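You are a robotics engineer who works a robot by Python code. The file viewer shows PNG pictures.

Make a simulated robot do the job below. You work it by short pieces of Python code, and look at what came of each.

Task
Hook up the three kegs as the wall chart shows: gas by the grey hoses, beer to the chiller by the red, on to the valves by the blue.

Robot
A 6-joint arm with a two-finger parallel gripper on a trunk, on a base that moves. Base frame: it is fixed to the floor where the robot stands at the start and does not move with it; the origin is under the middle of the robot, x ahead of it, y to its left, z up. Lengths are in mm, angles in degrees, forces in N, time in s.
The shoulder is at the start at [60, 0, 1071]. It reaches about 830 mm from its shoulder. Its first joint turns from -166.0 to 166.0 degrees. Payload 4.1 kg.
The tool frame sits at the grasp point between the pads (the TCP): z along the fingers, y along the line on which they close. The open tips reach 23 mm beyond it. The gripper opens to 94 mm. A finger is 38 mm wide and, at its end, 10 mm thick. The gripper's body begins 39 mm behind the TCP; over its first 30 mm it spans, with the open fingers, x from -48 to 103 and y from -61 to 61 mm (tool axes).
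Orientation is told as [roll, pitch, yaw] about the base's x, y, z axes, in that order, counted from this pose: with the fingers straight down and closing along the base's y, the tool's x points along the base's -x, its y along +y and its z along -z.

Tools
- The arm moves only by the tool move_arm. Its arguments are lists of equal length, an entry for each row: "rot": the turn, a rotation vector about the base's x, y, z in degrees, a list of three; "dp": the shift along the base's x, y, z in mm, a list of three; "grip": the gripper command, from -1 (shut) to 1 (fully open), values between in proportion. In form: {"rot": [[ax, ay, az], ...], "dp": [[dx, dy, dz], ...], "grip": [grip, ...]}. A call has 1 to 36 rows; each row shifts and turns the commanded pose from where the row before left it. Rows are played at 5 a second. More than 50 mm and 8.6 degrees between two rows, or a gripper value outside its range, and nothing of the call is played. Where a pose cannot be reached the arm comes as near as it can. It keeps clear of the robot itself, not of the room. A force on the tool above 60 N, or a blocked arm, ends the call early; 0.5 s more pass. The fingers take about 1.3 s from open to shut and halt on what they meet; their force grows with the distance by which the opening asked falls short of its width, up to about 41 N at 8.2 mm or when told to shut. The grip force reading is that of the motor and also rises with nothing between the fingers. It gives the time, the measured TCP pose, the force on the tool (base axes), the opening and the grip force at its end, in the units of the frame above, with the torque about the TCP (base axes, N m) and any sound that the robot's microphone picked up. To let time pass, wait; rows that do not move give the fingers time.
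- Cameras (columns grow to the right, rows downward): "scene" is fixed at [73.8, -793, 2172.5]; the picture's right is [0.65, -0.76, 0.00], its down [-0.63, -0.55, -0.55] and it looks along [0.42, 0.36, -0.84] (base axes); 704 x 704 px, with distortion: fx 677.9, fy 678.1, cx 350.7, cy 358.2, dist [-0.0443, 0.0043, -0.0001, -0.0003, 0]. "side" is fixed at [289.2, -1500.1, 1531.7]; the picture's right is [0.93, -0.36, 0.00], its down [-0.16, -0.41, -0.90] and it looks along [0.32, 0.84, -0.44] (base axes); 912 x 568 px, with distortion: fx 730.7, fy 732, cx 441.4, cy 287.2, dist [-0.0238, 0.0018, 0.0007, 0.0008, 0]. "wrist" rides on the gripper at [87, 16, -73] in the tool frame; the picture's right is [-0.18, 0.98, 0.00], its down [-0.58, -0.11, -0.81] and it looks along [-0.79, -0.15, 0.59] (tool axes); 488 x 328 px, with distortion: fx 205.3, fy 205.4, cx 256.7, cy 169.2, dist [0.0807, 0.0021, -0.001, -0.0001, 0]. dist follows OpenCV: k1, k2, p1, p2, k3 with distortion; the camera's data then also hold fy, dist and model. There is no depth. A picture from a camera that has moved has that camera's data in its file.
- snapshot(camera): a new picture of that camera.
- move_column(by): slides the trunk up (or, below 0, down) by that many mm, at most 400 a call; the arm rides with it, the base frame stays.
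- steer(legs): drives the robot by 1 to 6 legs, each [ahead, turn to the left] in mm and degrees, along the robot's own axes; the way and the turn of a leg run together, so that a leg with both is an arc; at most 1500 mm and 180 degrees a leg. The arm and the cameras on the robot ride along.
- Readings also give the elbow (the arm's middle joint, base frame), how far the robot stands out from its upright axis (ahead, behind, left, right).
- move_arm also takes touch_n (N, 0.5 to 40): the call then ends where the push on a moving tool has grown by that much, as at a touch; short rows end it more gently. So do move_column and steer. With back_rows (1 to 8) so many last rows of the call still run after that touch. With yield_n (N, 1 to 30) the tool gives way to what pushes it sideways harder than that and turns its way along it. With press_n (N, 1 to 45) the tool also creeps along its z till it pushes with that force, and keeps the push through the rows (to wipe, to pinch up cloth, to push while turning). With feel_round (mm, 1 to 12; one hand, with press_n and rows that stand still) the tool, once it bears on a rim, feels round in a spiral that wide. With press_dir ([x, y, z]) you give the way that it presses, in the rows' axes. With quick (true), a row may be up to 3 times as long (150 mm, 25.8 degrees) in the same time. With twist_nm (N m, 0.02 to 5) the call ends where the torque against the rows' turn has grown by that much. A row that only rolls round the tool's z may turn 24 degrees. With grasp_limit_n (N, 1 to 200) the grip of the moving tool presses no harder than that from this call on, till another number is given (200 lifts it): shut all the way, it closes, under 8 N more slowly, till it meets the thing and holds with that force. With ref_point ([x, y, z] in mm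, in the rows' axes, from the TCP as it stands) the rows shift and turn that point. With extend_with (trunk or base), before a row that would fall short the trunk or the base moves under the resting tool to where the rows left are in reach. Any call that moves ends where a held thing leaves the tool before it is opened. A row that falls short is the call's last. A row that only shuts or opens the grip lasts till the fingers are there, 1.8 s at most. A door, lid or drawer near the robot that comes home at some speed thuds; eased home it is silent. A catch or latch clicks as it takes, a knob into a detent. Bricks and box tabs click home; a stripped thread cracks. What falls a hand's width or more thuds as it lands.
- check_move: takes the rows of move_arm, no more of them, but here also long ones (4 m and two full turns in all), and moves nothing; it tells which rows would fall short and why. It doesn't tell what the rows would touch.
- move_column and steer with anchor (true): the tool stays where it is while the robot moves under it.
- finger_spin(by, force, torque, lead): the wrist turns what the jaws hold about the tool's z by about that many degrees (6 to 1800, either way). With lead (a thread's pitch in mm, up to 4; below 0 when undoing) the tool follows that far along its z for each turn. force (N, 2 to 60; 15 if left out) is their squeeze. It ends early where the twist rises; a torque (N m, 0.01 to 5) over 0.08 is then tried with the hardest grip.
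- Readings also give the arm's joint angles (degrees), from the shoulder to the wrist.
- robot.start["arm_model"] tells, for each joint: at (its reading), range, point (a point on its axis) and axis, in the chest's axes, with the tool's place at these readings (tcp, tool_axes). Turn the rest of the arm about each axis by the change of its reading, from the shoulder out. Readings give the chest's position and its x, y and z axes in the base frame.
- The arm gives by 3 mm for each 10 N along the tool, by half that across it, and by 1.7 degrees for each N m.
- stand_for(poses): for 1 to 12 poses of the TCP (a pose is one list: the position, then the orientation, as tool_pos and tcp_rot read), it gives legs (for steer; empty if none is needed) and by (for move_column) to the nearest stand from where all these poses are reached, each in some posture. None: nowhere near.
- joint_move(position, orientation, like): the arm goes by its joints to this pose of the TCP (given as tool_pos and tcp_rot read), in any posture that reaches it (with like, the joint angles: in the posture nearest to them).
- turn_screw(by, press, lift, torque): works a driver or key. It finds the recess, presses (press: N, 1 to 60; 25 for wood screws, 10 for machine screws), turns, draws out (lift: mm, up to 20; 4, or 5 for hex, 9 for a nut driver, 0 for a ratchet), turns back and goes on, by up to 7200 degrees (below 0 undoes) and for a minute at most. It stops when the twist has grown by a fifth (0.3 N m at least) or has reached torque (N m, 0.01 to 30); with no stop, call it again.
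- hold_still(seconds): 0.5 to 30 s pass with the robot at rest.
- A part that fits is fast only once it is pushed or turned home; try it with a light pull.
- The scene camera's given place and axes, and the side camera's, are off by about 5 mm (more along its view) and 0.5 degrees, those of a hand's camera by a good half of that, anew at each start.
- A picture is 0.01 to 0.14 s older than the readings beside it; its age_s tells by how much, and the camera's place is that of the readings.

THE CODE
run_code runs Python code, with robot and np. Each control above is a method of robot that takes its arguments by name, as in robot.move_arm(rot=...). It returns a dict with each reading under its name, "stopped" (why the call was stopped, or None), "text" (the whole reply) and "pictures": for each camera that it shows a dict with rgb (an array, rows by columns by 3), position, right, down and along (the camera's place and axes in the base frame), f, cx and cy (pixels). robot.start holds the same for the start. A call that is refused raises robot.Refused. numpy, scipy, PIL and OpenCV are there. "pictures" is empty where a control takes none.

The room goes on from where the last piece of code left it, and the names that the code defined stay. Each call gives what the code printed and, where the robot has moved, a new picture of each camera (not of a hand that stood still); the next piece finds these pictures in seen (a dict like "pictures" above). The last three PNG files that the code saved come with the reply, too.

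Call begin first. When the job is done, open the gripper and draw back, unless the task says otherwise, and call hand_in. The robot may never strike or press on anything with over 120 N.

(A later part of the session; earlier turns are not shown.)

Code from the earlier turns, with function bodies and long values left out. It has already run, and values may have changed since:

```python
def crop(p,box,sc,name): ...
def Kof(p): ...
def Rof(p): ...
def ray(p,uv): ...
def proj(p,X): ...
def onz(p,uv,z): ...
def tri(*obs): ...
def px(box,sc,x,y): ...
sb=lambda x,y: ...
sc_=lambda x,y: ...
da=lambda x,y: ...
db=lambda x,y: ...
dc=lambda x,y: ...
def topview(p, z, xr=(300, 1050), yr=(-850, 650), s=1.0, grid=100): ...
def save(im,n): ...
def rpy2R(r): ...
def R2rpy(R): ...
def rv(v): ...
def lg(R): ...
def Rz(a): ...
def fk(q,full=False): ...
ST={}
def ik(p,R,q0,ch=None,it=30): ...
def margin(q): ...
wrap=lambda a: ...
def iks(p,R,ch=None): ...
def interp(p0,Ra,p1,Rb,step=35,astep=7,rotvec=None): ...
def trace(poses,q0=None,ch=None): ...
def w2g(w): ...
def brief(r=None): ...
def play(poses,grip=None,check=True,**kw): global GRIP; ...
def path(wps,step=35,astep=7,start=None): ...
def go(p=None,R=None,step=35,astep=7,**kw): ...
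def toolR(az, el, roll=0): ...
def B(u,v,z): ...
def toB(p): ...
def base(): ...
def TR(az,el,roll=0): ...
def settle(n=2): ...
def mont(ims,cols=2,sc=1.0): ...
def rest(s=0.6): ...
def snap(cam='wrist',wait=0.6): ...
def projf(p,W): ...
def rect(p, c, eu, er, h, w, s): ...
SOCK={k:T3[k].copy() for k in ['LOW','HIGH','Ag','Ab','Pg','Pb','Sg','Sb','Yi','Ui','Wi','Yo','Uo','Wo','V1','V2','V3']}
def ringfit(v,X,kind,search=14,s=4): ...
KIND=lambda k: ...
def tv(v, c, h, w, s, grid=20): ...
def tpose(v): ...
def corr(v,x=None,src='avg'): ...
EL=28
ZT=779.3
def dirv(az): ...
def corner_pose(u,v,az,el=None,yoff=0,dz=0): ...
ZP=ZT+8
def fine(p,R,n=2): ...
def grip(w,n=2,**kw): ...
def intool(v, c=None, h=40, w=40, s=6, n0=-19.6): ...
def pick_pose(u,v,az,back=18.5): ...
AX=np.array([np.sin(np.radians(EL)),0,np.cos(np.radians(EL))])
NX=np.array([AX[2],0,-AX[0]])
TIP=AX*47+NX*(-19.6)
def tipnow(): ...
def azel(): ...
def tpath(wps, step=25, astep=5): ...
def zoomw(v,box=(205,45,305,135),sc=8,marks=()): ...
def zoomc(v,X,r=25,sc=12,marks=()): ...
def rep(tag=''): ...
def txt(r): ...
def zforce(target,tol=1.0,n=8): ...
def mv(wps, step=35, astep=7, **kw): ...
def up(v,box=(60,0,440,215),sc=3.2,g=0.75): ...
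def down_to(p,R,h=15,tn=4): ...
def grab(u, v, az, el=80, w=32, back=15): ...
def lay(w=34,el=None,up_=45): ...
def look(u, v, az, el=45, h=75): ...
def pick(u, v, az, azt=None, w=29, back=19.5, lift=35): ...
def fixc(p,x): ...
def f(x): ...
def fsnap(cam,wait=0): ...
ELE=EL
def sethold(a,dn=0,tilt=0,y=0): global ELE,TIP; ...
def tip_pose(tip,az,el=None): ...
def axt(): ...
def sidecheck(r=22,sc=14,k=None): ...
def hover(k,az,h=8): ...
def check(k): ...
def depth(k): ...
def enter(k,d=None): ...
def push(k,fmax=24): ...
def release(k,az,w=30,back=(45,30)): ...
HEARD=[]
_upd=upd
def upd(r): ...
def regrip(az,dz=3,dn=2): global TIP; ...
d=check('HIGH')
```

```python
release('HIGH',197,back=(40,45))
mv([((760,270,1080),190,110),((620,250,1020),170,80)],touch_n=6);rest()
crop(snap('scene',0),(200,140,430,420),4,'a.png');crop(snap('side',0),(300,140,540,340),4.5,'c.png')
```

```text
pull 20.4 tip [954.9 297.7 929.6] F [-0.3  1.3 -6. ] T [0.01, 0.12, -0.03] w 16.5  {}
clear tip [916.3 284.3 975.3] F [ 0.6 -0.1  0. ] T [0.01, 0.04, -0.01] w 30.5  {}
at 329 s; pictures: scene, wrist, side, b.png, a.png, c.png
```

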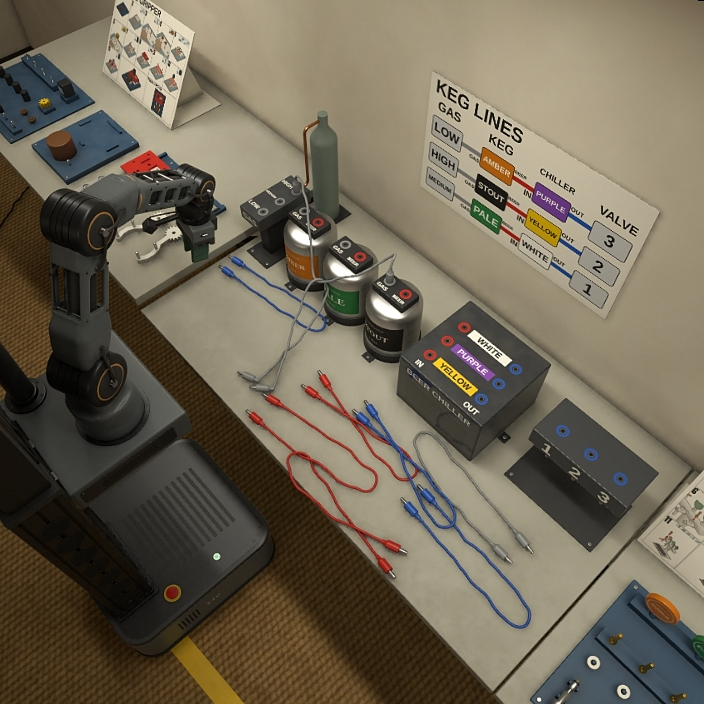

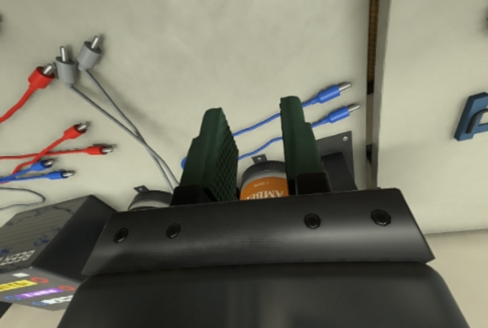

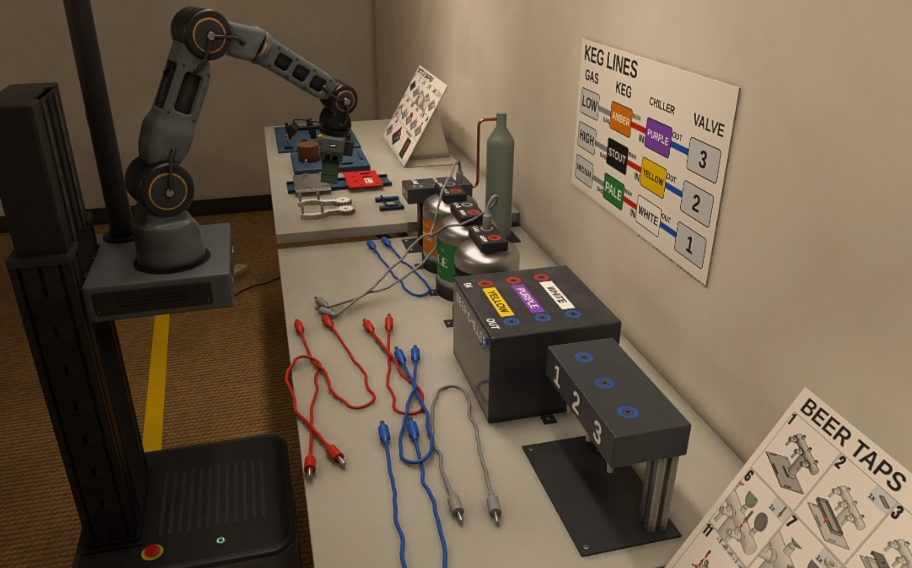

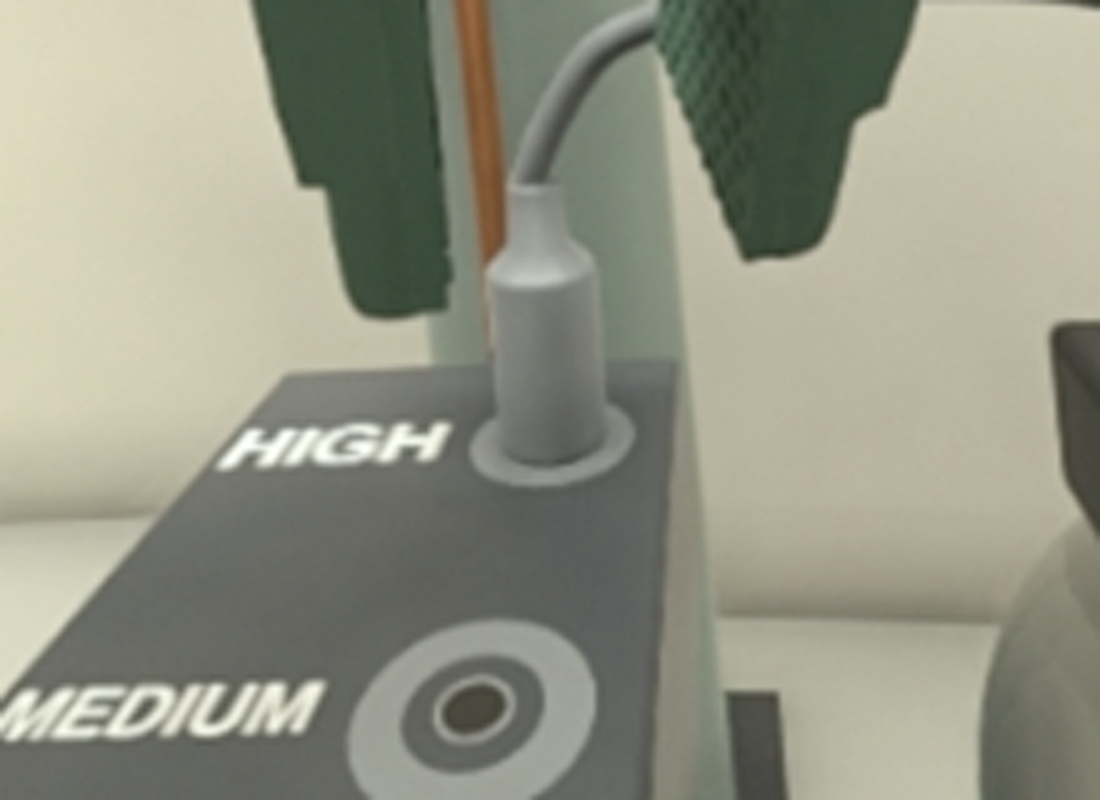

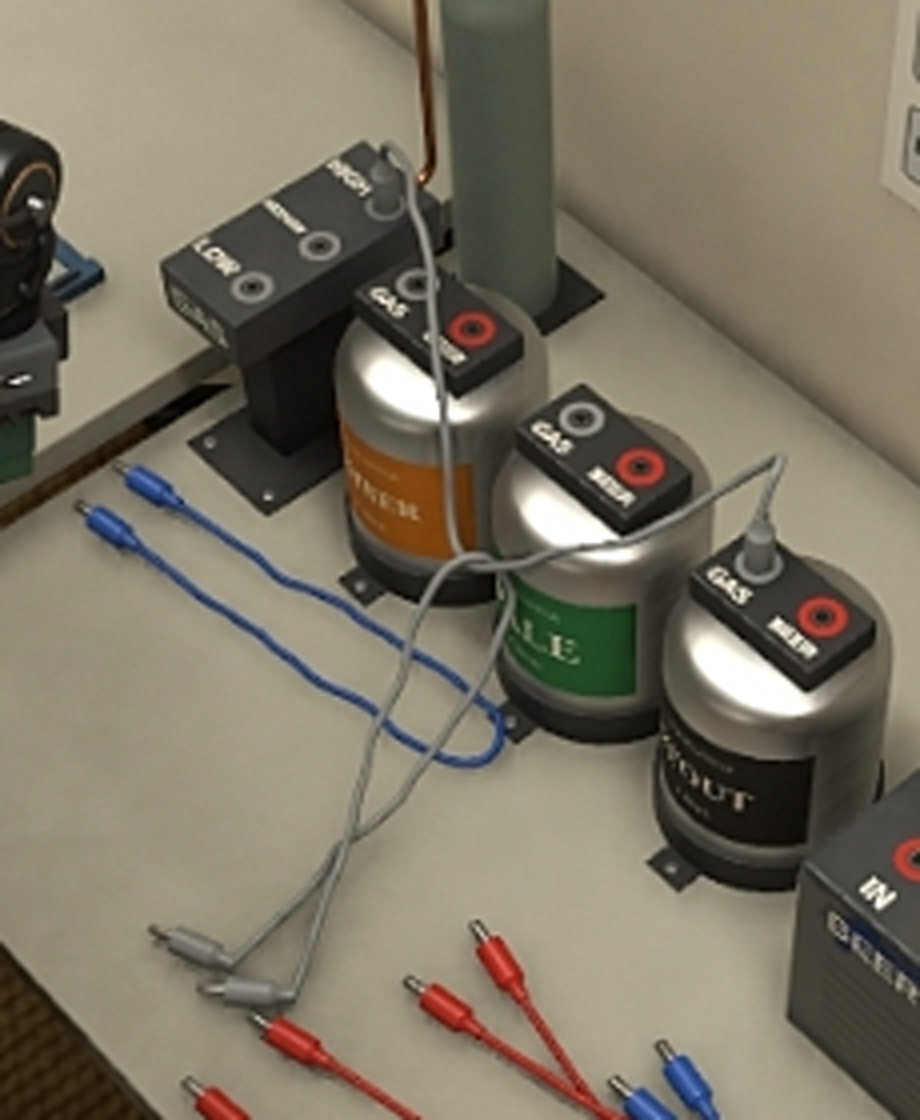

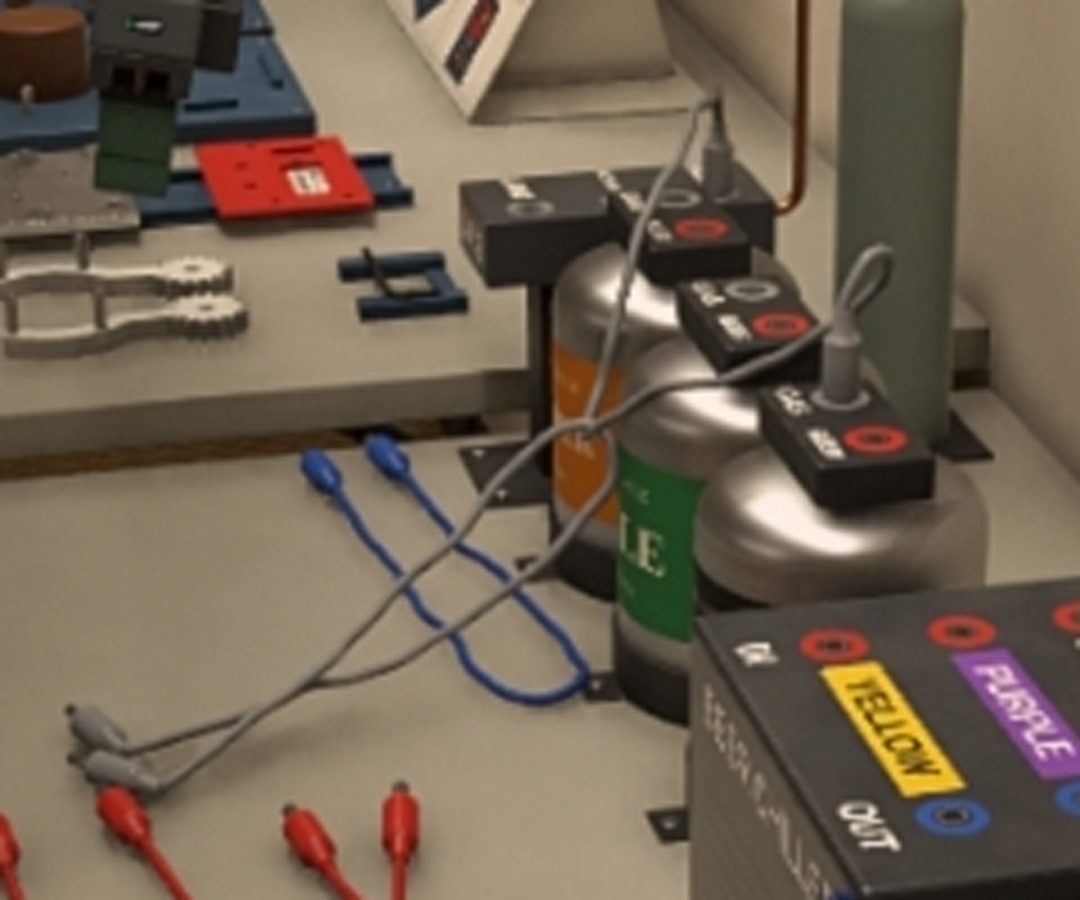

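```python
r=upd(robot.move_column(by=80));brief();print(ST['trunk travel left (down, up)'])
mv([((600,30,950),130,70)])
w=look(570,-10,110,55,75);save(tv(w,(590,-10,ZP),90,90,5,10),'a.png')
```

```text
t 330.3 p [ 647.8  174.5 1100.3] rpy [0.4, 9.7, -16.9] F [ 0.9 -0.1  0.2] w 30.5 0.0 q [-22.3  17.5 106.8   6.2  63.9  29.3] stop: None
[-581.0, 9.0]
at 334 s; pictures: scene, wrist, side, a.png
```

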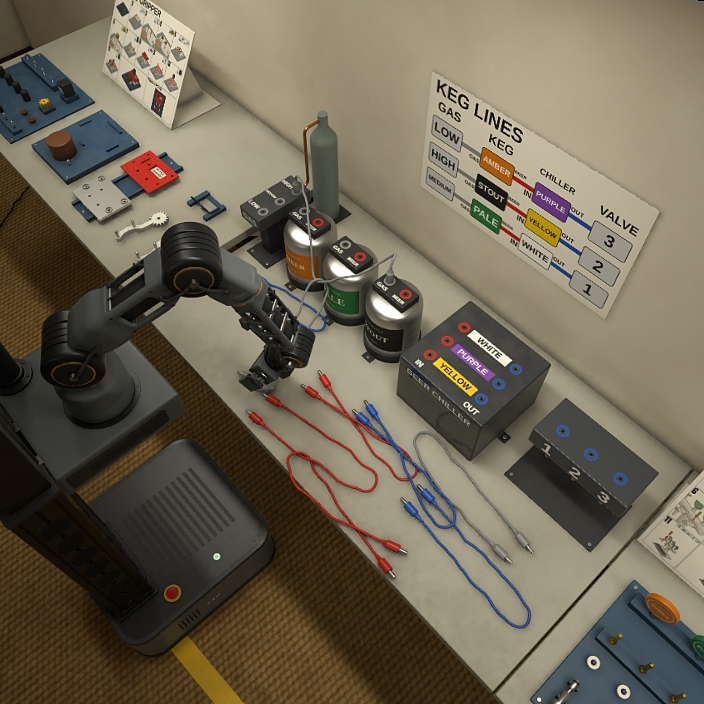

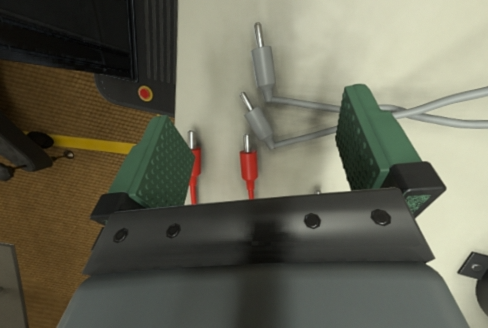

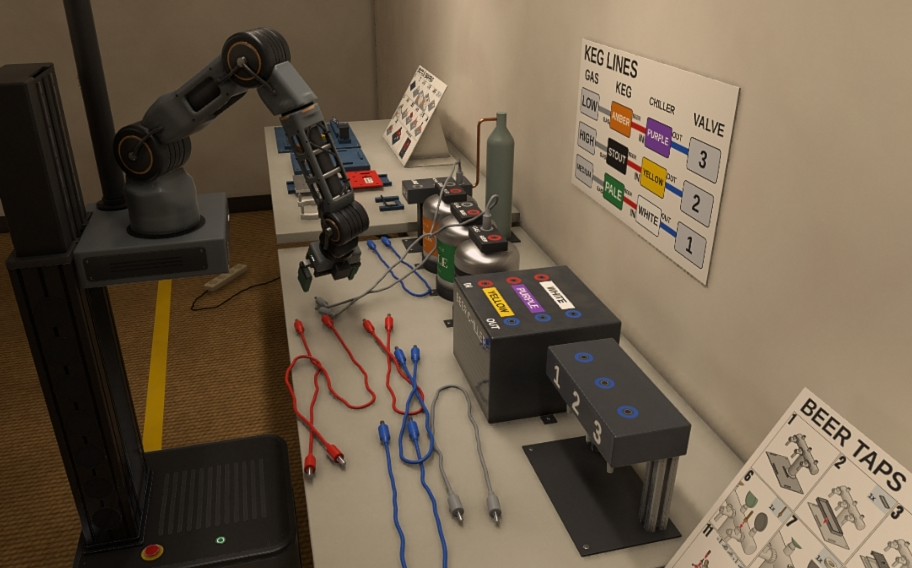

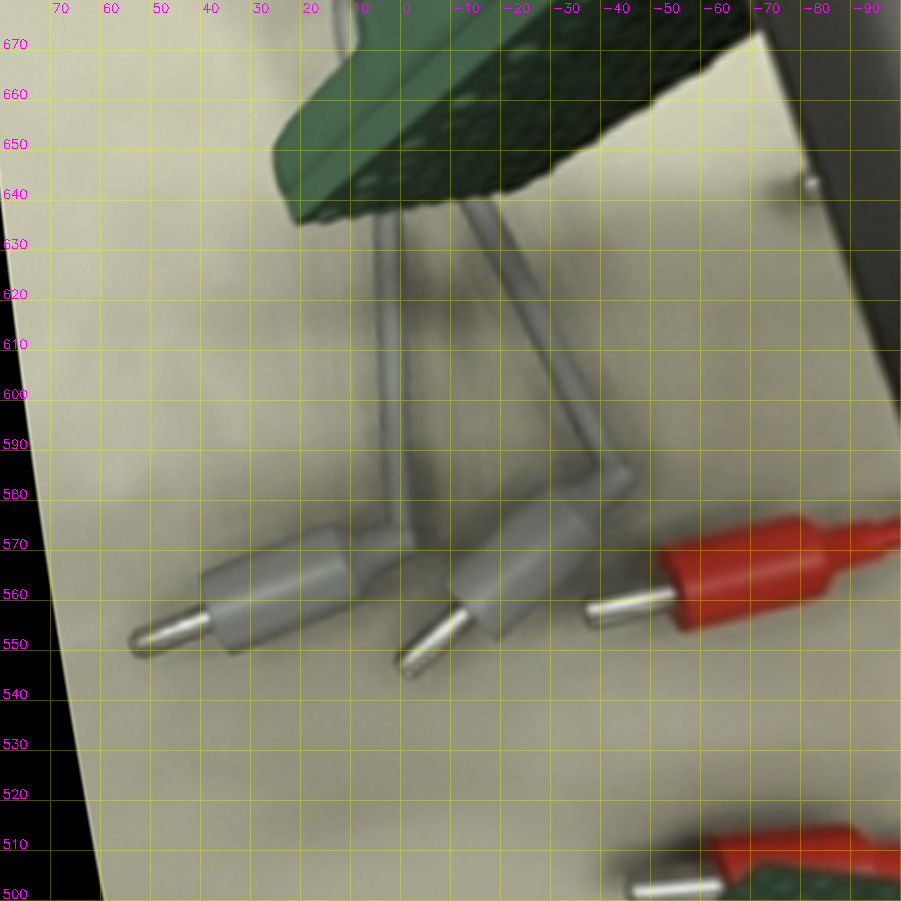

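```python
R=TR(205,90);p=B(619,-24.5,ZT+23+1.2)
mv([(toB(p)+[0,0,60],205,90)],grip=w2g(14));down_to(p,R,20,3)
grip(0,4);brief()
go(ST['p']+[0,0,40],step=10);a=snap();brief()
mv([((640,40,950),170,70),((650,90,1150),130,40),((660,100,1280),110,15)],step=25,touch_n=5);rest();brief()
save(up(a),'a.png');crop(snap('scene',0),(130,100,430,420),3.4,'b.png');crop(snap('side',0),(260,0,540,340),3.2,'c.png')
```

```text
t 342.4 p [ 610.9 -101.4  803.2] rpy [0.0, 0.0, 17.8] F [-0.4 -1.7  3.5] w 5.1 40.9 q [ 16.7  54.1 114.2   0.   11.7 -41.3] stop: None
t 344.4 p [ 609.2 -100.   842. ] rpy [0.1, 0.1, 17.8] F [ 0.8 -0.7 -0.2] w 5.1 41.3 q [ 16.6  47.  117.7   0.2  15.5 -41.3] stop: None
Traceback (most recent call last):
  File "code46", line 6, in <module>
    mv([((640,40,950),170,70),((650,90,1150),130,40),((660,100,1280),110,15)],step=25,touch_n=5);rest();brief()
    ~~^^^^^^^^^^^^^^^^^^^^^^^^^^^^^^^^^^^^^^^^^^^^^^^^^^^^^^^^^^^^^^^^^^^^^^^^^^^^^^^^^^^^^^^^^^
  File "code24", line 10, in mv
    return play(out,**kw)
  File "code5", line 66, in play
    if E.max()>2 or m.min()<1 or jump>45: raise RuntimeError('path bad: err %.1f margins %s jump %.0f end %s'%(E.max(),m,jump,Q[-1]))
                                          ^^^^^^^^^^^^^^^^^^^^^^^^^^^^^^^^^^^^^^^^^^^^^^^^^^^^^^^^^^^^^^^^^^^^^^^^^^^^^^^^^^^^^^^^^^^
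RuntimeError: path bad: err 0.0 margins [146.6  73.3  30.  104.9  -1.2 116.8] jump 13 end [ 17.4  23.6  88.7  59.1 116.2  55.2]
at 345 s; pictures: scene, wrist, side
```

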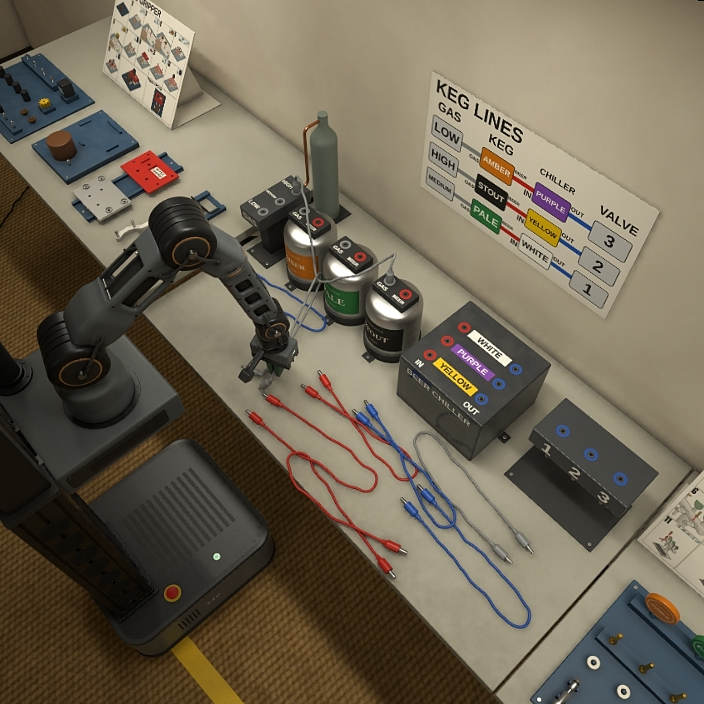

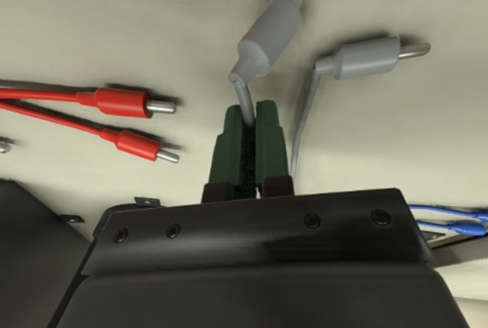

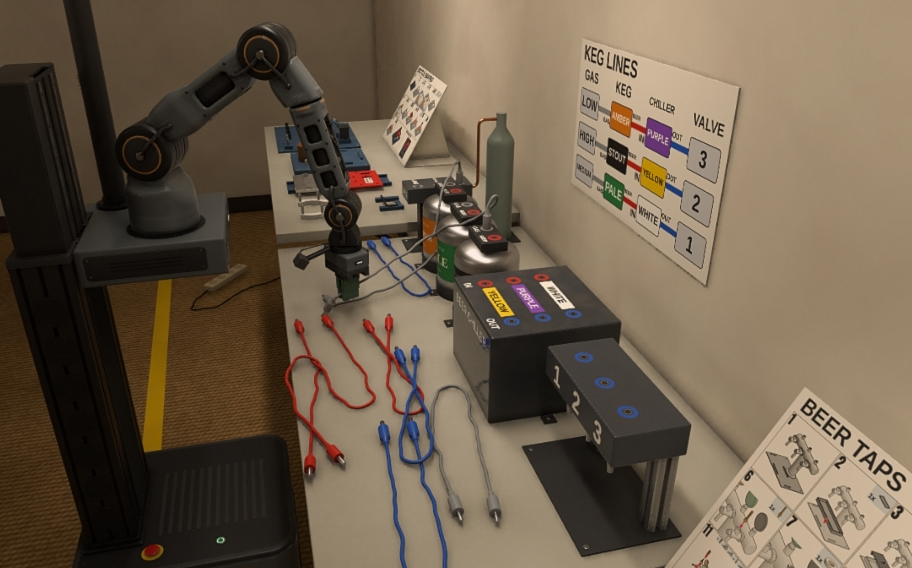

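```python
def mvp(wps,step=35,astep=7,start=None):
    t0,a0,e0=start if start else (toB(ST['p']),)+azel();a0=a0%360;out=[]
    for t,a,e in wps:
        t=np.array(t,float);n=int(max(1,np.ceil(np.linalg.norm(t-t0)/step),np.ceil(np.hypot(a-a0,e-e0)/astep)))
        for i in range(1,n+1):
            s=i/n;out.append((B(*(t0+(t-t0)*s)),TR(a0+(a-a0)*s,e0+(e-e0)*s)))
        t0,a0,e0=t,a,e
    return out
def test(P,ch=None,q0=None):
    Q,E=trace(P,q0,ch);print('err',E.max().round(1),'marg',np.array([margin(q) for q in Q]).min(0),'jump',np.abs(np.diff(Q,axis=0)).max().round(),'end',Q[-1])
W=[((640,40,950),170,75),((660,90,1150),110,45),((670,110,1280),80,20)]
W2=[((670,130,1450),65,5),((660,150,1580),55,-10)]
test(mvp(W+W2))
mv(W,step=25,touch_n=5);rest();brief()
crop(snap('scene',0),(130,100,430,420),3.4,'b.png');crop(snap('side',0),(260,0,540,340),3.2,'c.png')
```

```text
err 0.0 marg [144.2  73.5  29.5  66.7  23.3  76.7] jump 9.0 end [14.1 -9.3 90.7 97.3 67.8 95.3]
t 365.7 p [ 679.9   26.4 1280.6] rpy [-0.9, 70.0, -108.1] F [ 0.5 -0.1 -0.3] w 5.1 41.4 q [ 19.8   9.8 105.2  68.   89.7  63.8] stop: None
at 366 s; pictures: scene, wrist, side, b.png, c.png
```

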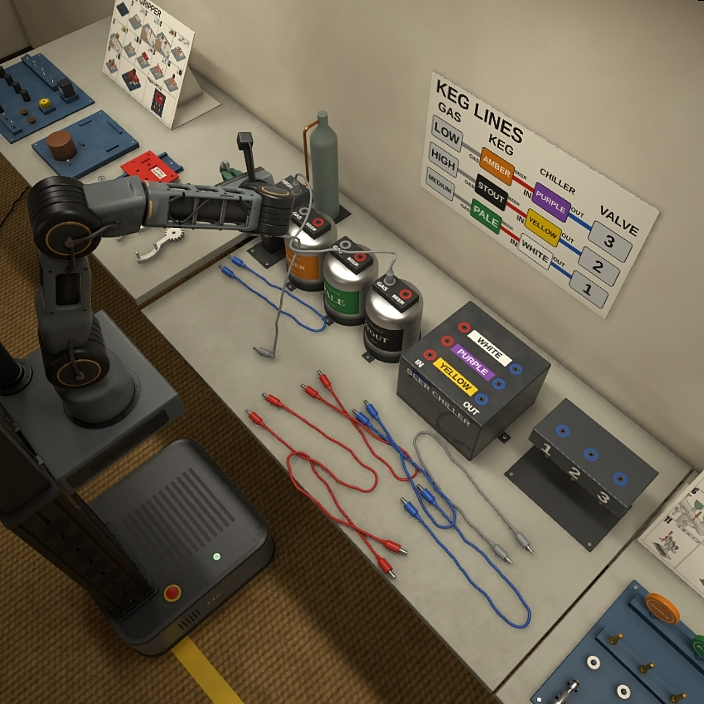

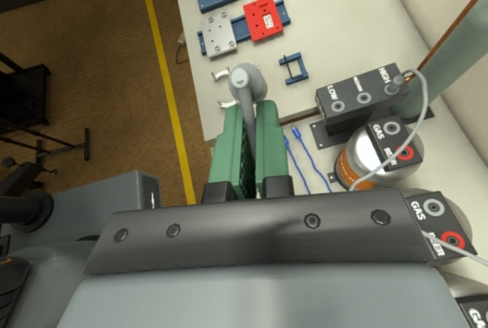

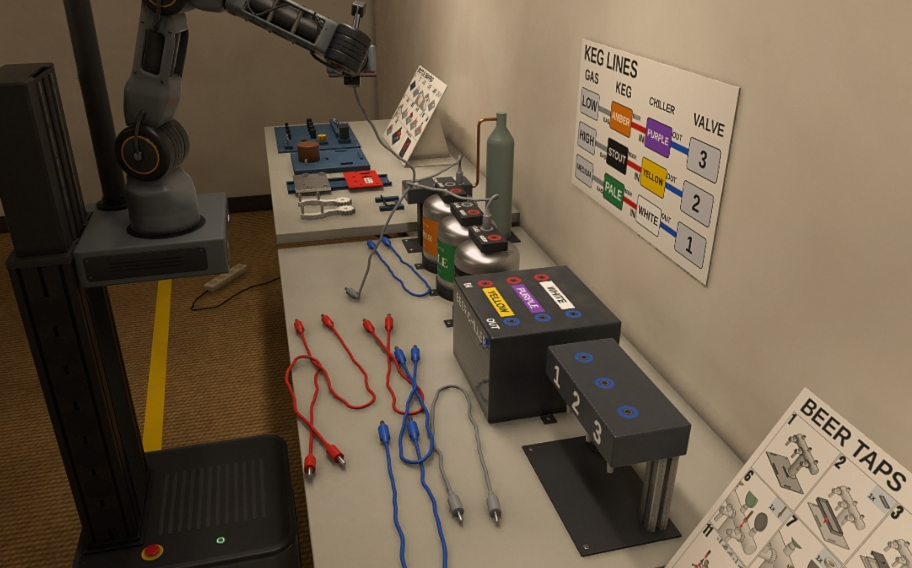

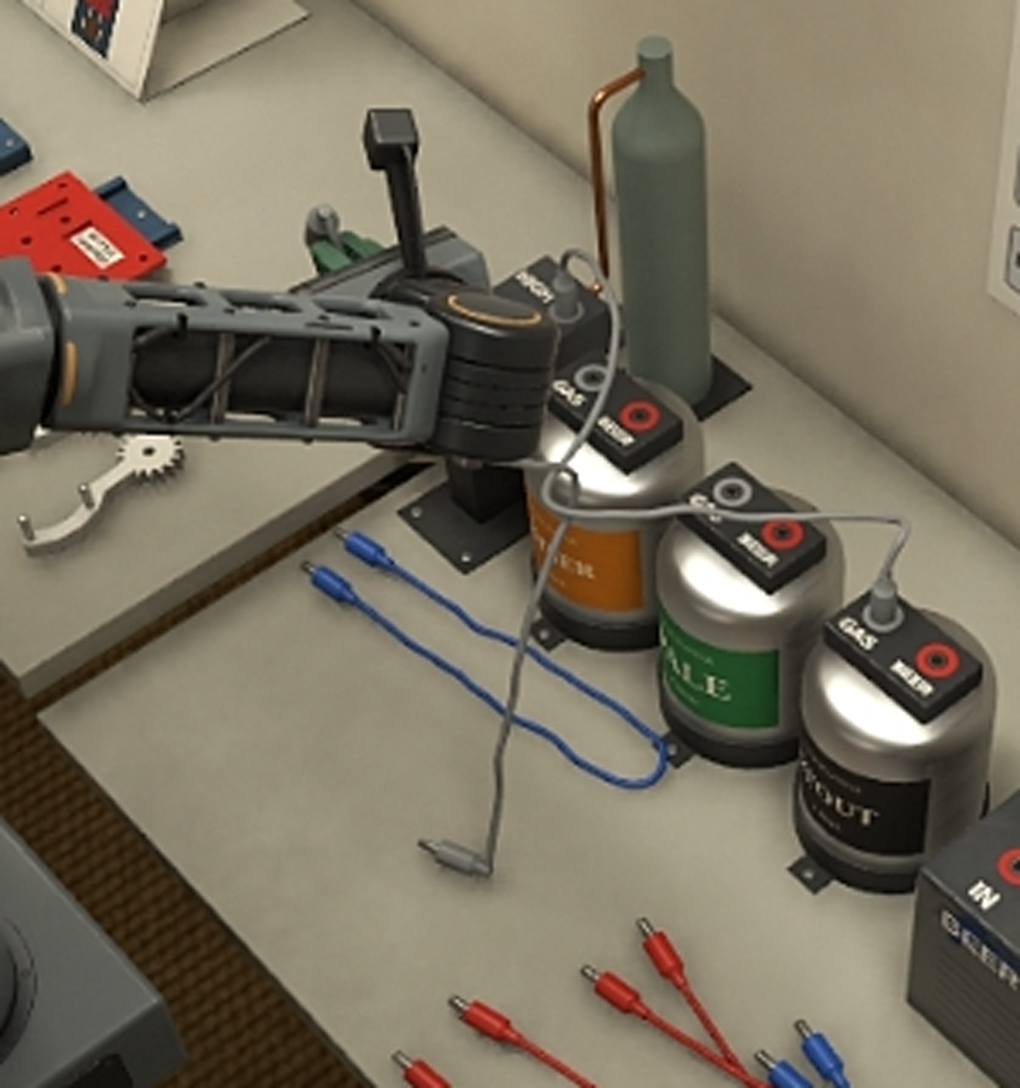

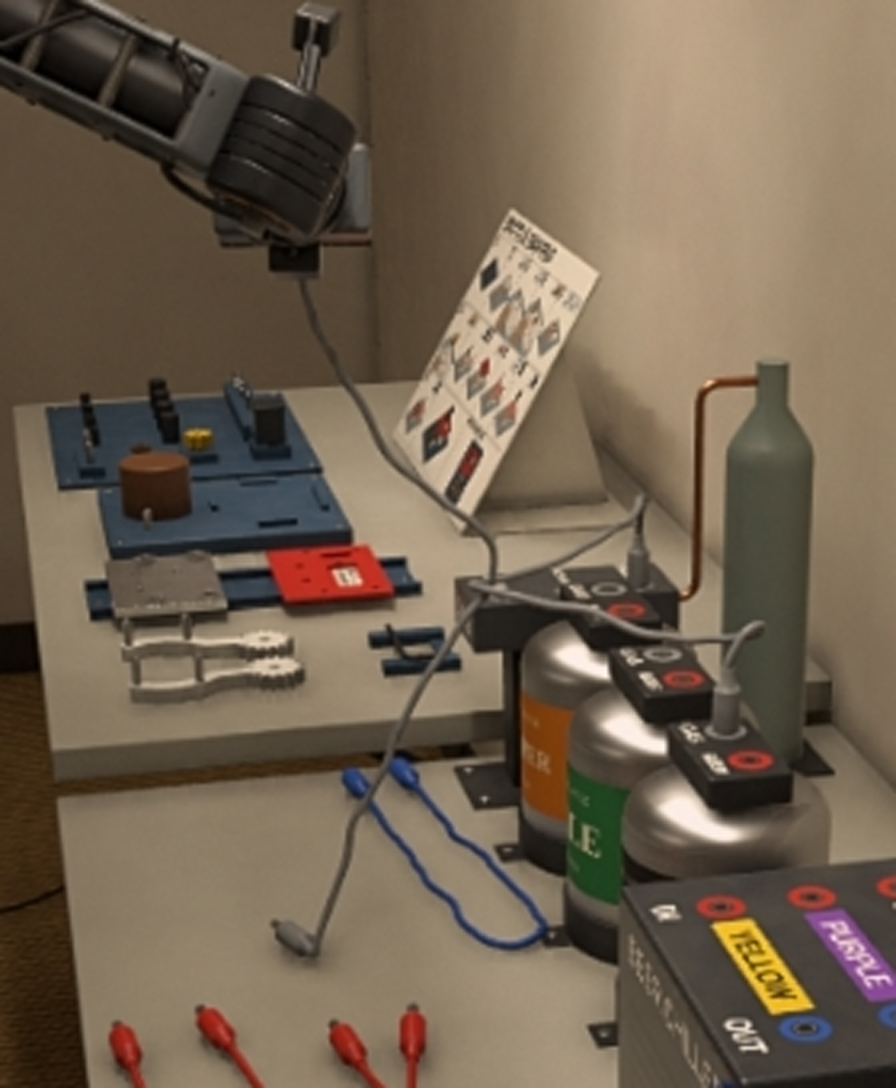

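```python
def views(b1=(130,100,430,420),b2=(260,0,540,340)):
    rest();crop(snap('scene',0),b1,3.4,'b.png');crop(snap('side',0),b2,3.2,'c.png')
W=[((750,110,1420),60,5),((790,110,1540),50,-10)]
test(mvp(W));mv(W,step=25,touch_n=4);brief();views()
```

```text
err 0.0 marg [144.5  92.9  44.6  65.1  26.7  81.8] jump 5.0 end [14.3 12.3 73.1 98.9 63.6 90.2]
t 377.6 p [ 798.2   11.4 1541. ] rpy [178.3, 80.1, 41.4] F [0.4 0.  0. ] w 5.1 41.4 q [14.3 12.1 73.2 98.8 63.8 90. ] stop: None
at 380 s; pictures: scene, wrist, side, b.png, c.png
```

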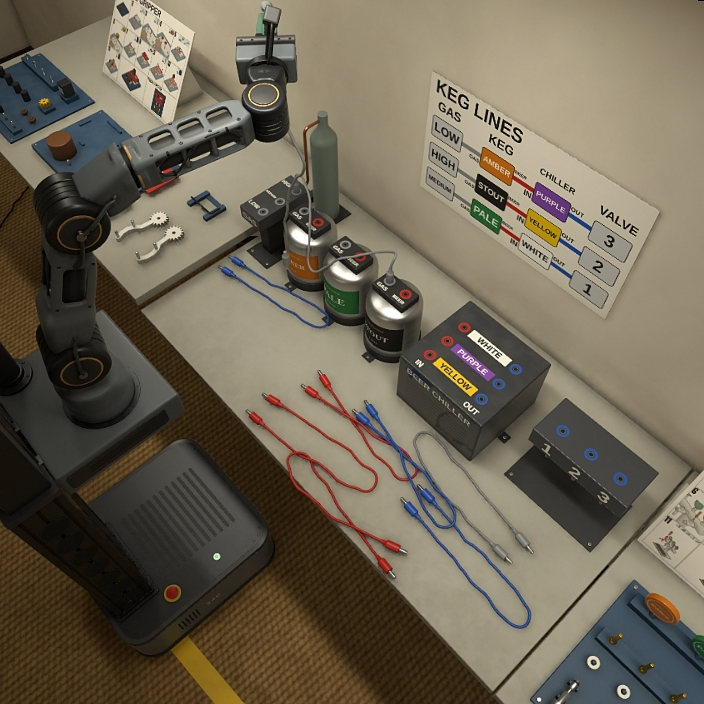

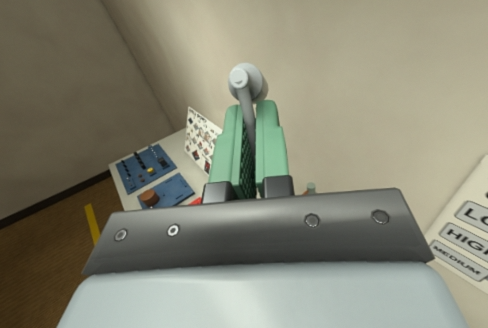

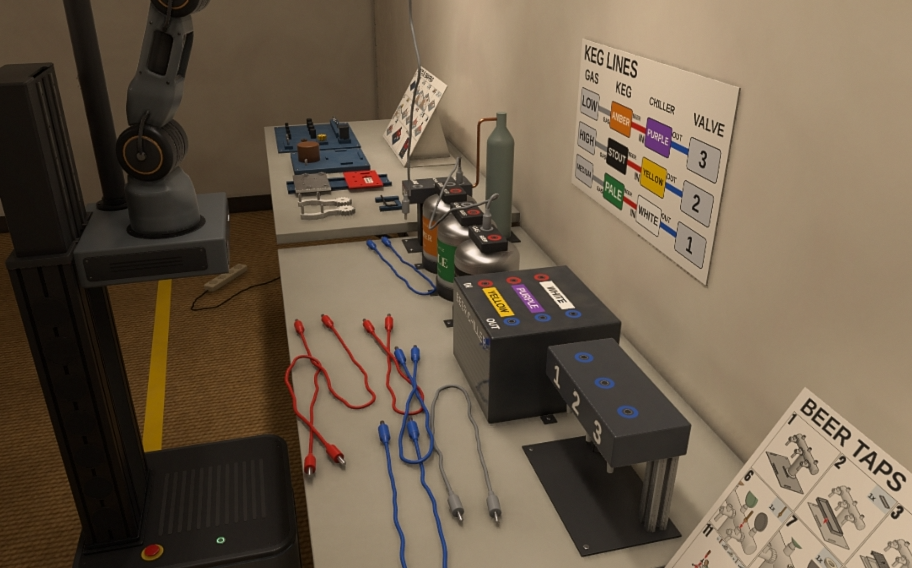

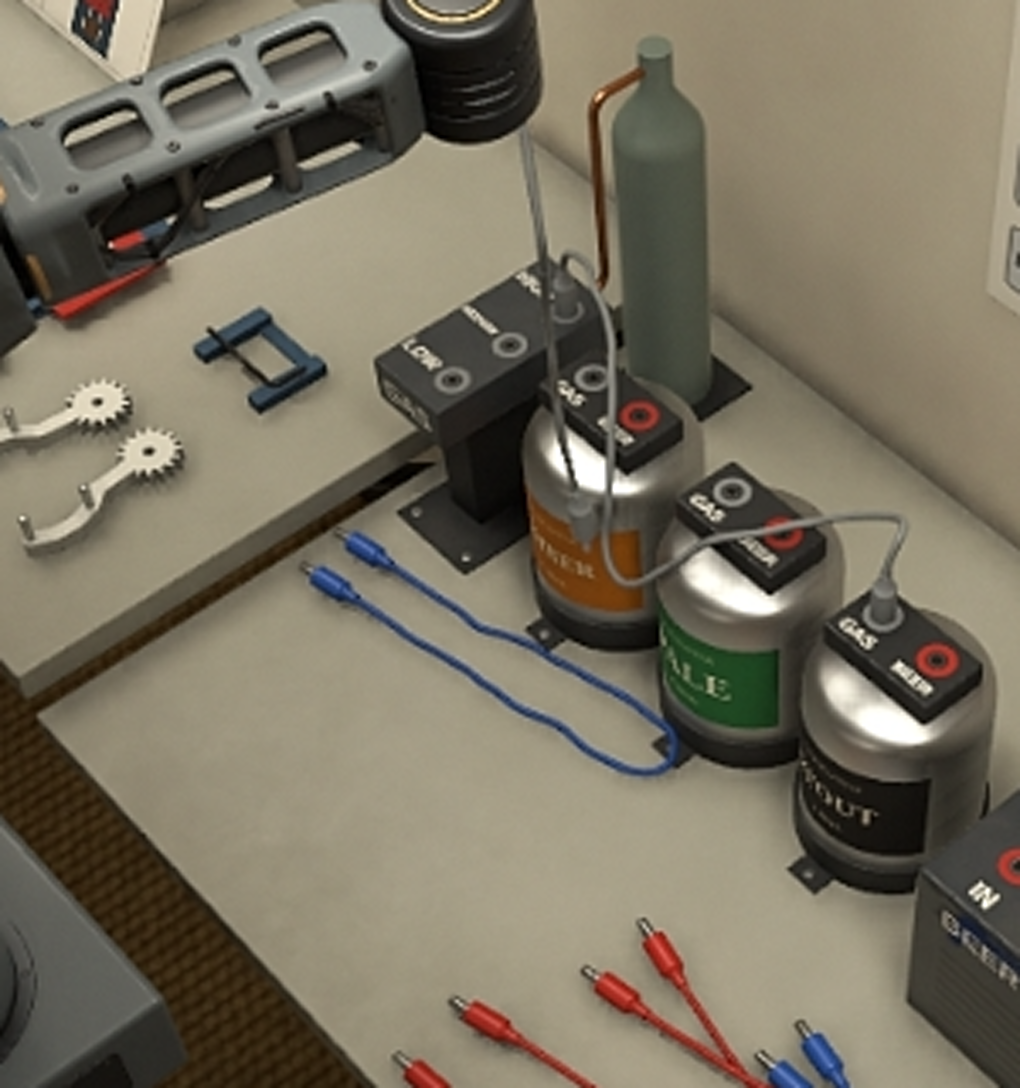

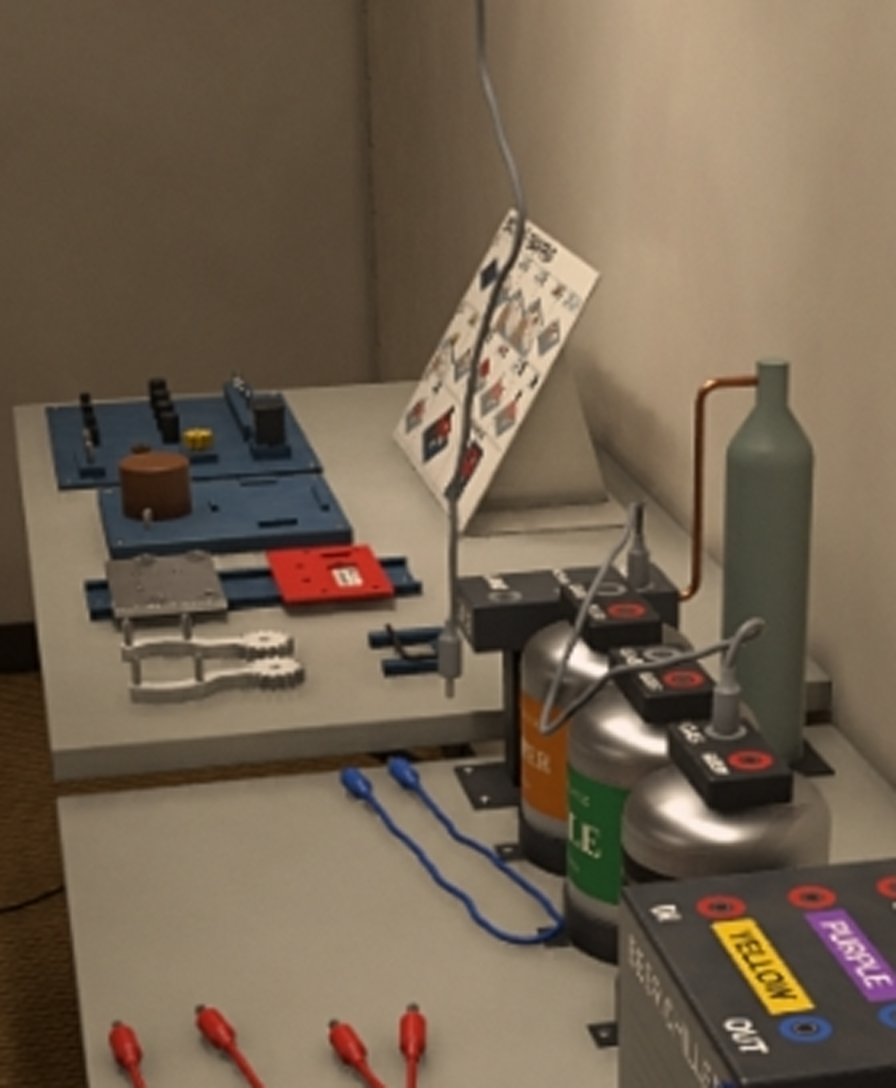

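```python
s1=fsnap('side',1.0);s2=fsnap('scene')
X,e=tri((s1,(400.3,217.2)),(s2,(302.3,261.2)));print(toB(X),e,toB(ST['p']))
L=ST['p'][2]-X[2];off=toB(X-ST['p']);print(L,off)
W=[((600,70,ZT+L+50),70,0)]
test(mvp(W));mv(W,step=12);rest(2)
s1=fsnap('side');s2=fsnap('scene');crop(s2,(130,200,430,420),3.4,'b.png');crop(s1,(260,140,540,340),3.2,'c.png')
```

```text
[778.8  85.9 960.3] [23.5, 23.5] [ 790.6  109.7 1541. ]
580.6861446629529 [ -11.8  -23.8 -580.7]
err 0.0 marg [131.5  77.4  35.2  65.4  13.3  83.8] jump 7.0 end [ 32.5  -6.6 111.8  86.8 101.7  74.5]
at 393 s; pictures: scene, wrist, side, b.png, c.png
```

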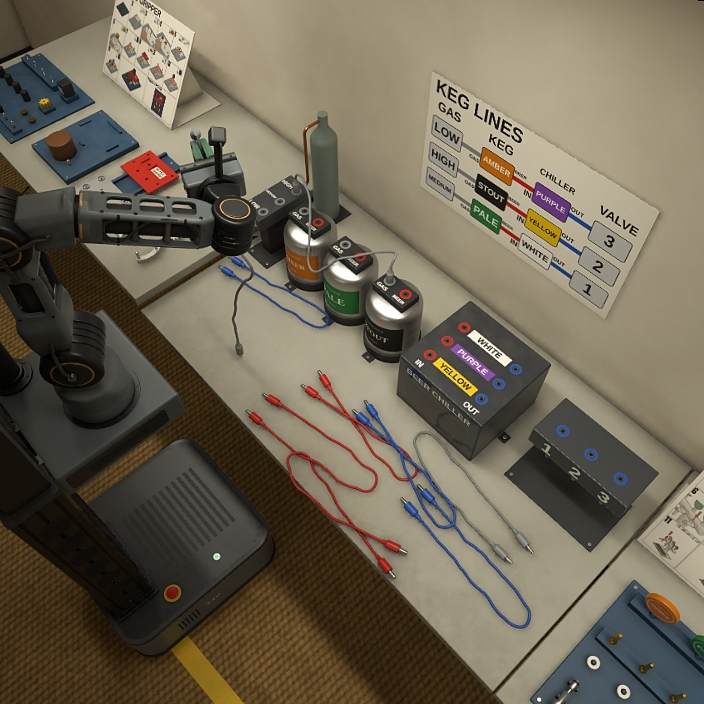

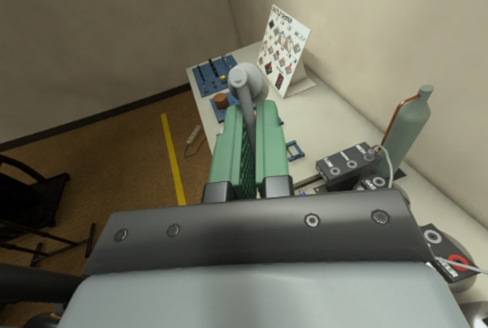

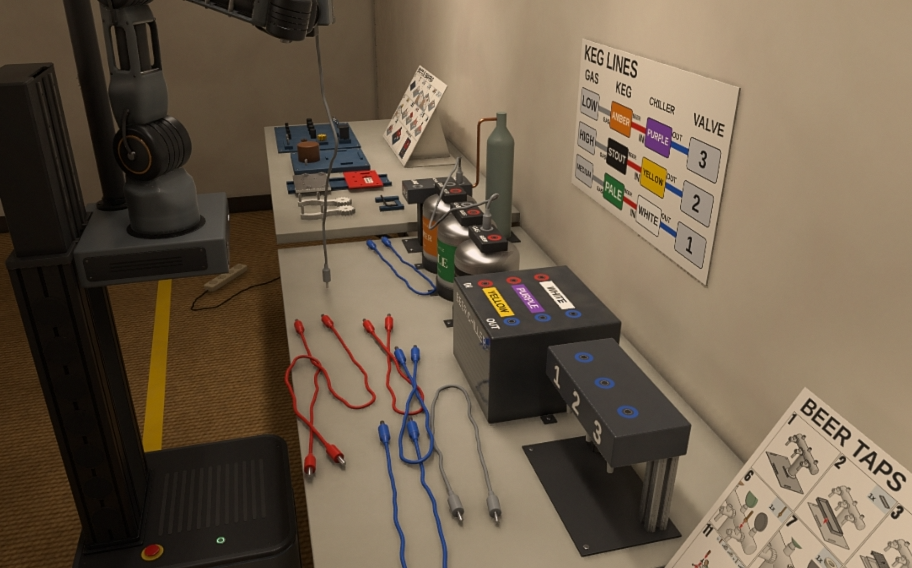

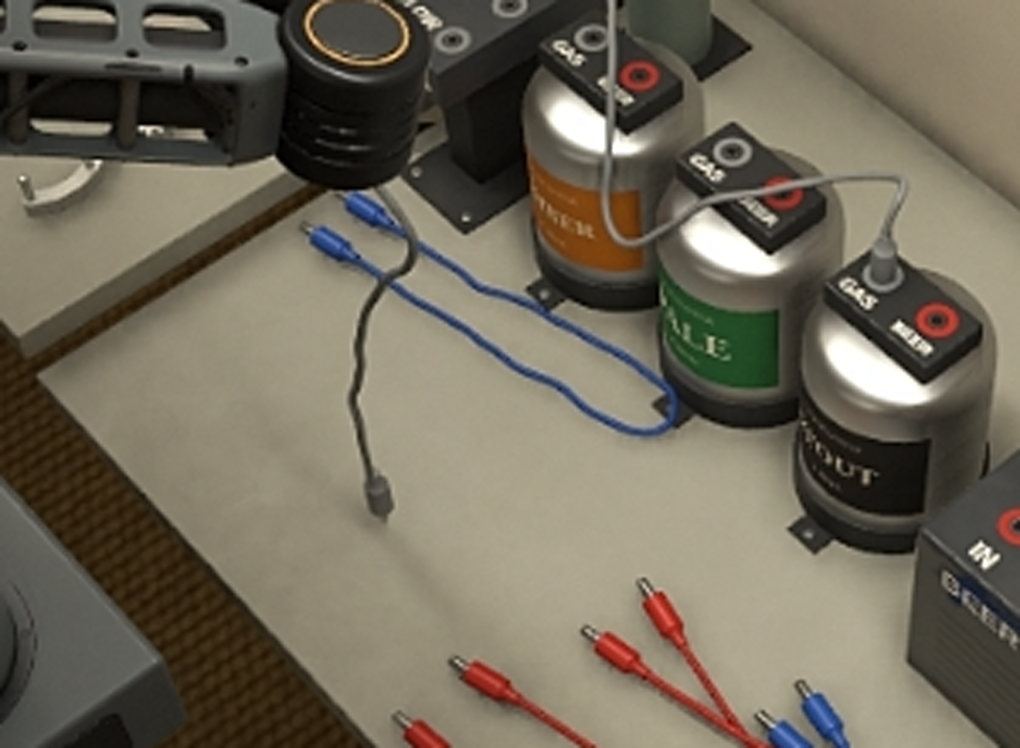

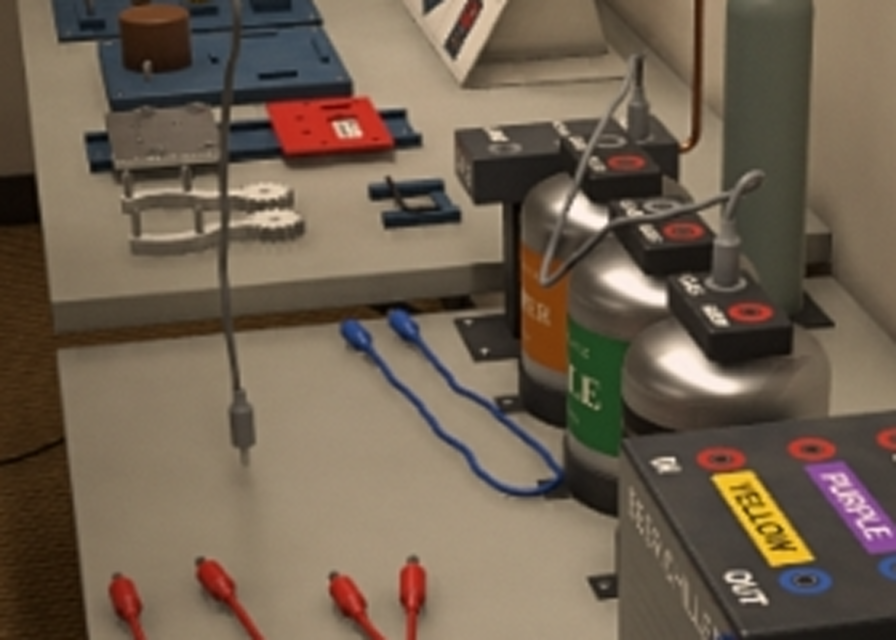

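```python
X,e=tri((s1,(260+245/3.2-.5,140+465/3.2-.5)),(s2,(130+383/3.4-.5,200+521/3.4-.5)));print(toB(X),e,toB(ST['p']))
L=ST['p'][2]-X[2];print(L)
z0=ZT+L
W=[((560,75,z0+12),70,0)]
mv(W,step=8);rest(3)
W=[((562,75,z0-3),70,0),((590,72,z0-12),72,2),((640,65,z0-70),75,5),((740,40,z0-175),85,15),((745,120,z0-255),100,35),((700,270,z0-400),130,70),((630,300,z0-480),160,88),((565,305,max(z0-535,868)),170,90)]
test(mvp(W));mv(W[:4],step=12);views((130,200,430,420),(260,140,540,340))
```

```text
[598.   87.5 793.8] [6.1, 6.1] [ 599.6   69.6 1408.3]
614.4997366200255
err 0.0 marg [128.4  71.7  26.5  78.9  10.6 100.8] jump 6.0 end [-35.6  43.  118.4  -0.   18.6  45.9]
at 408 s; pictures: scene, wrist, side, b.png, c.png
```

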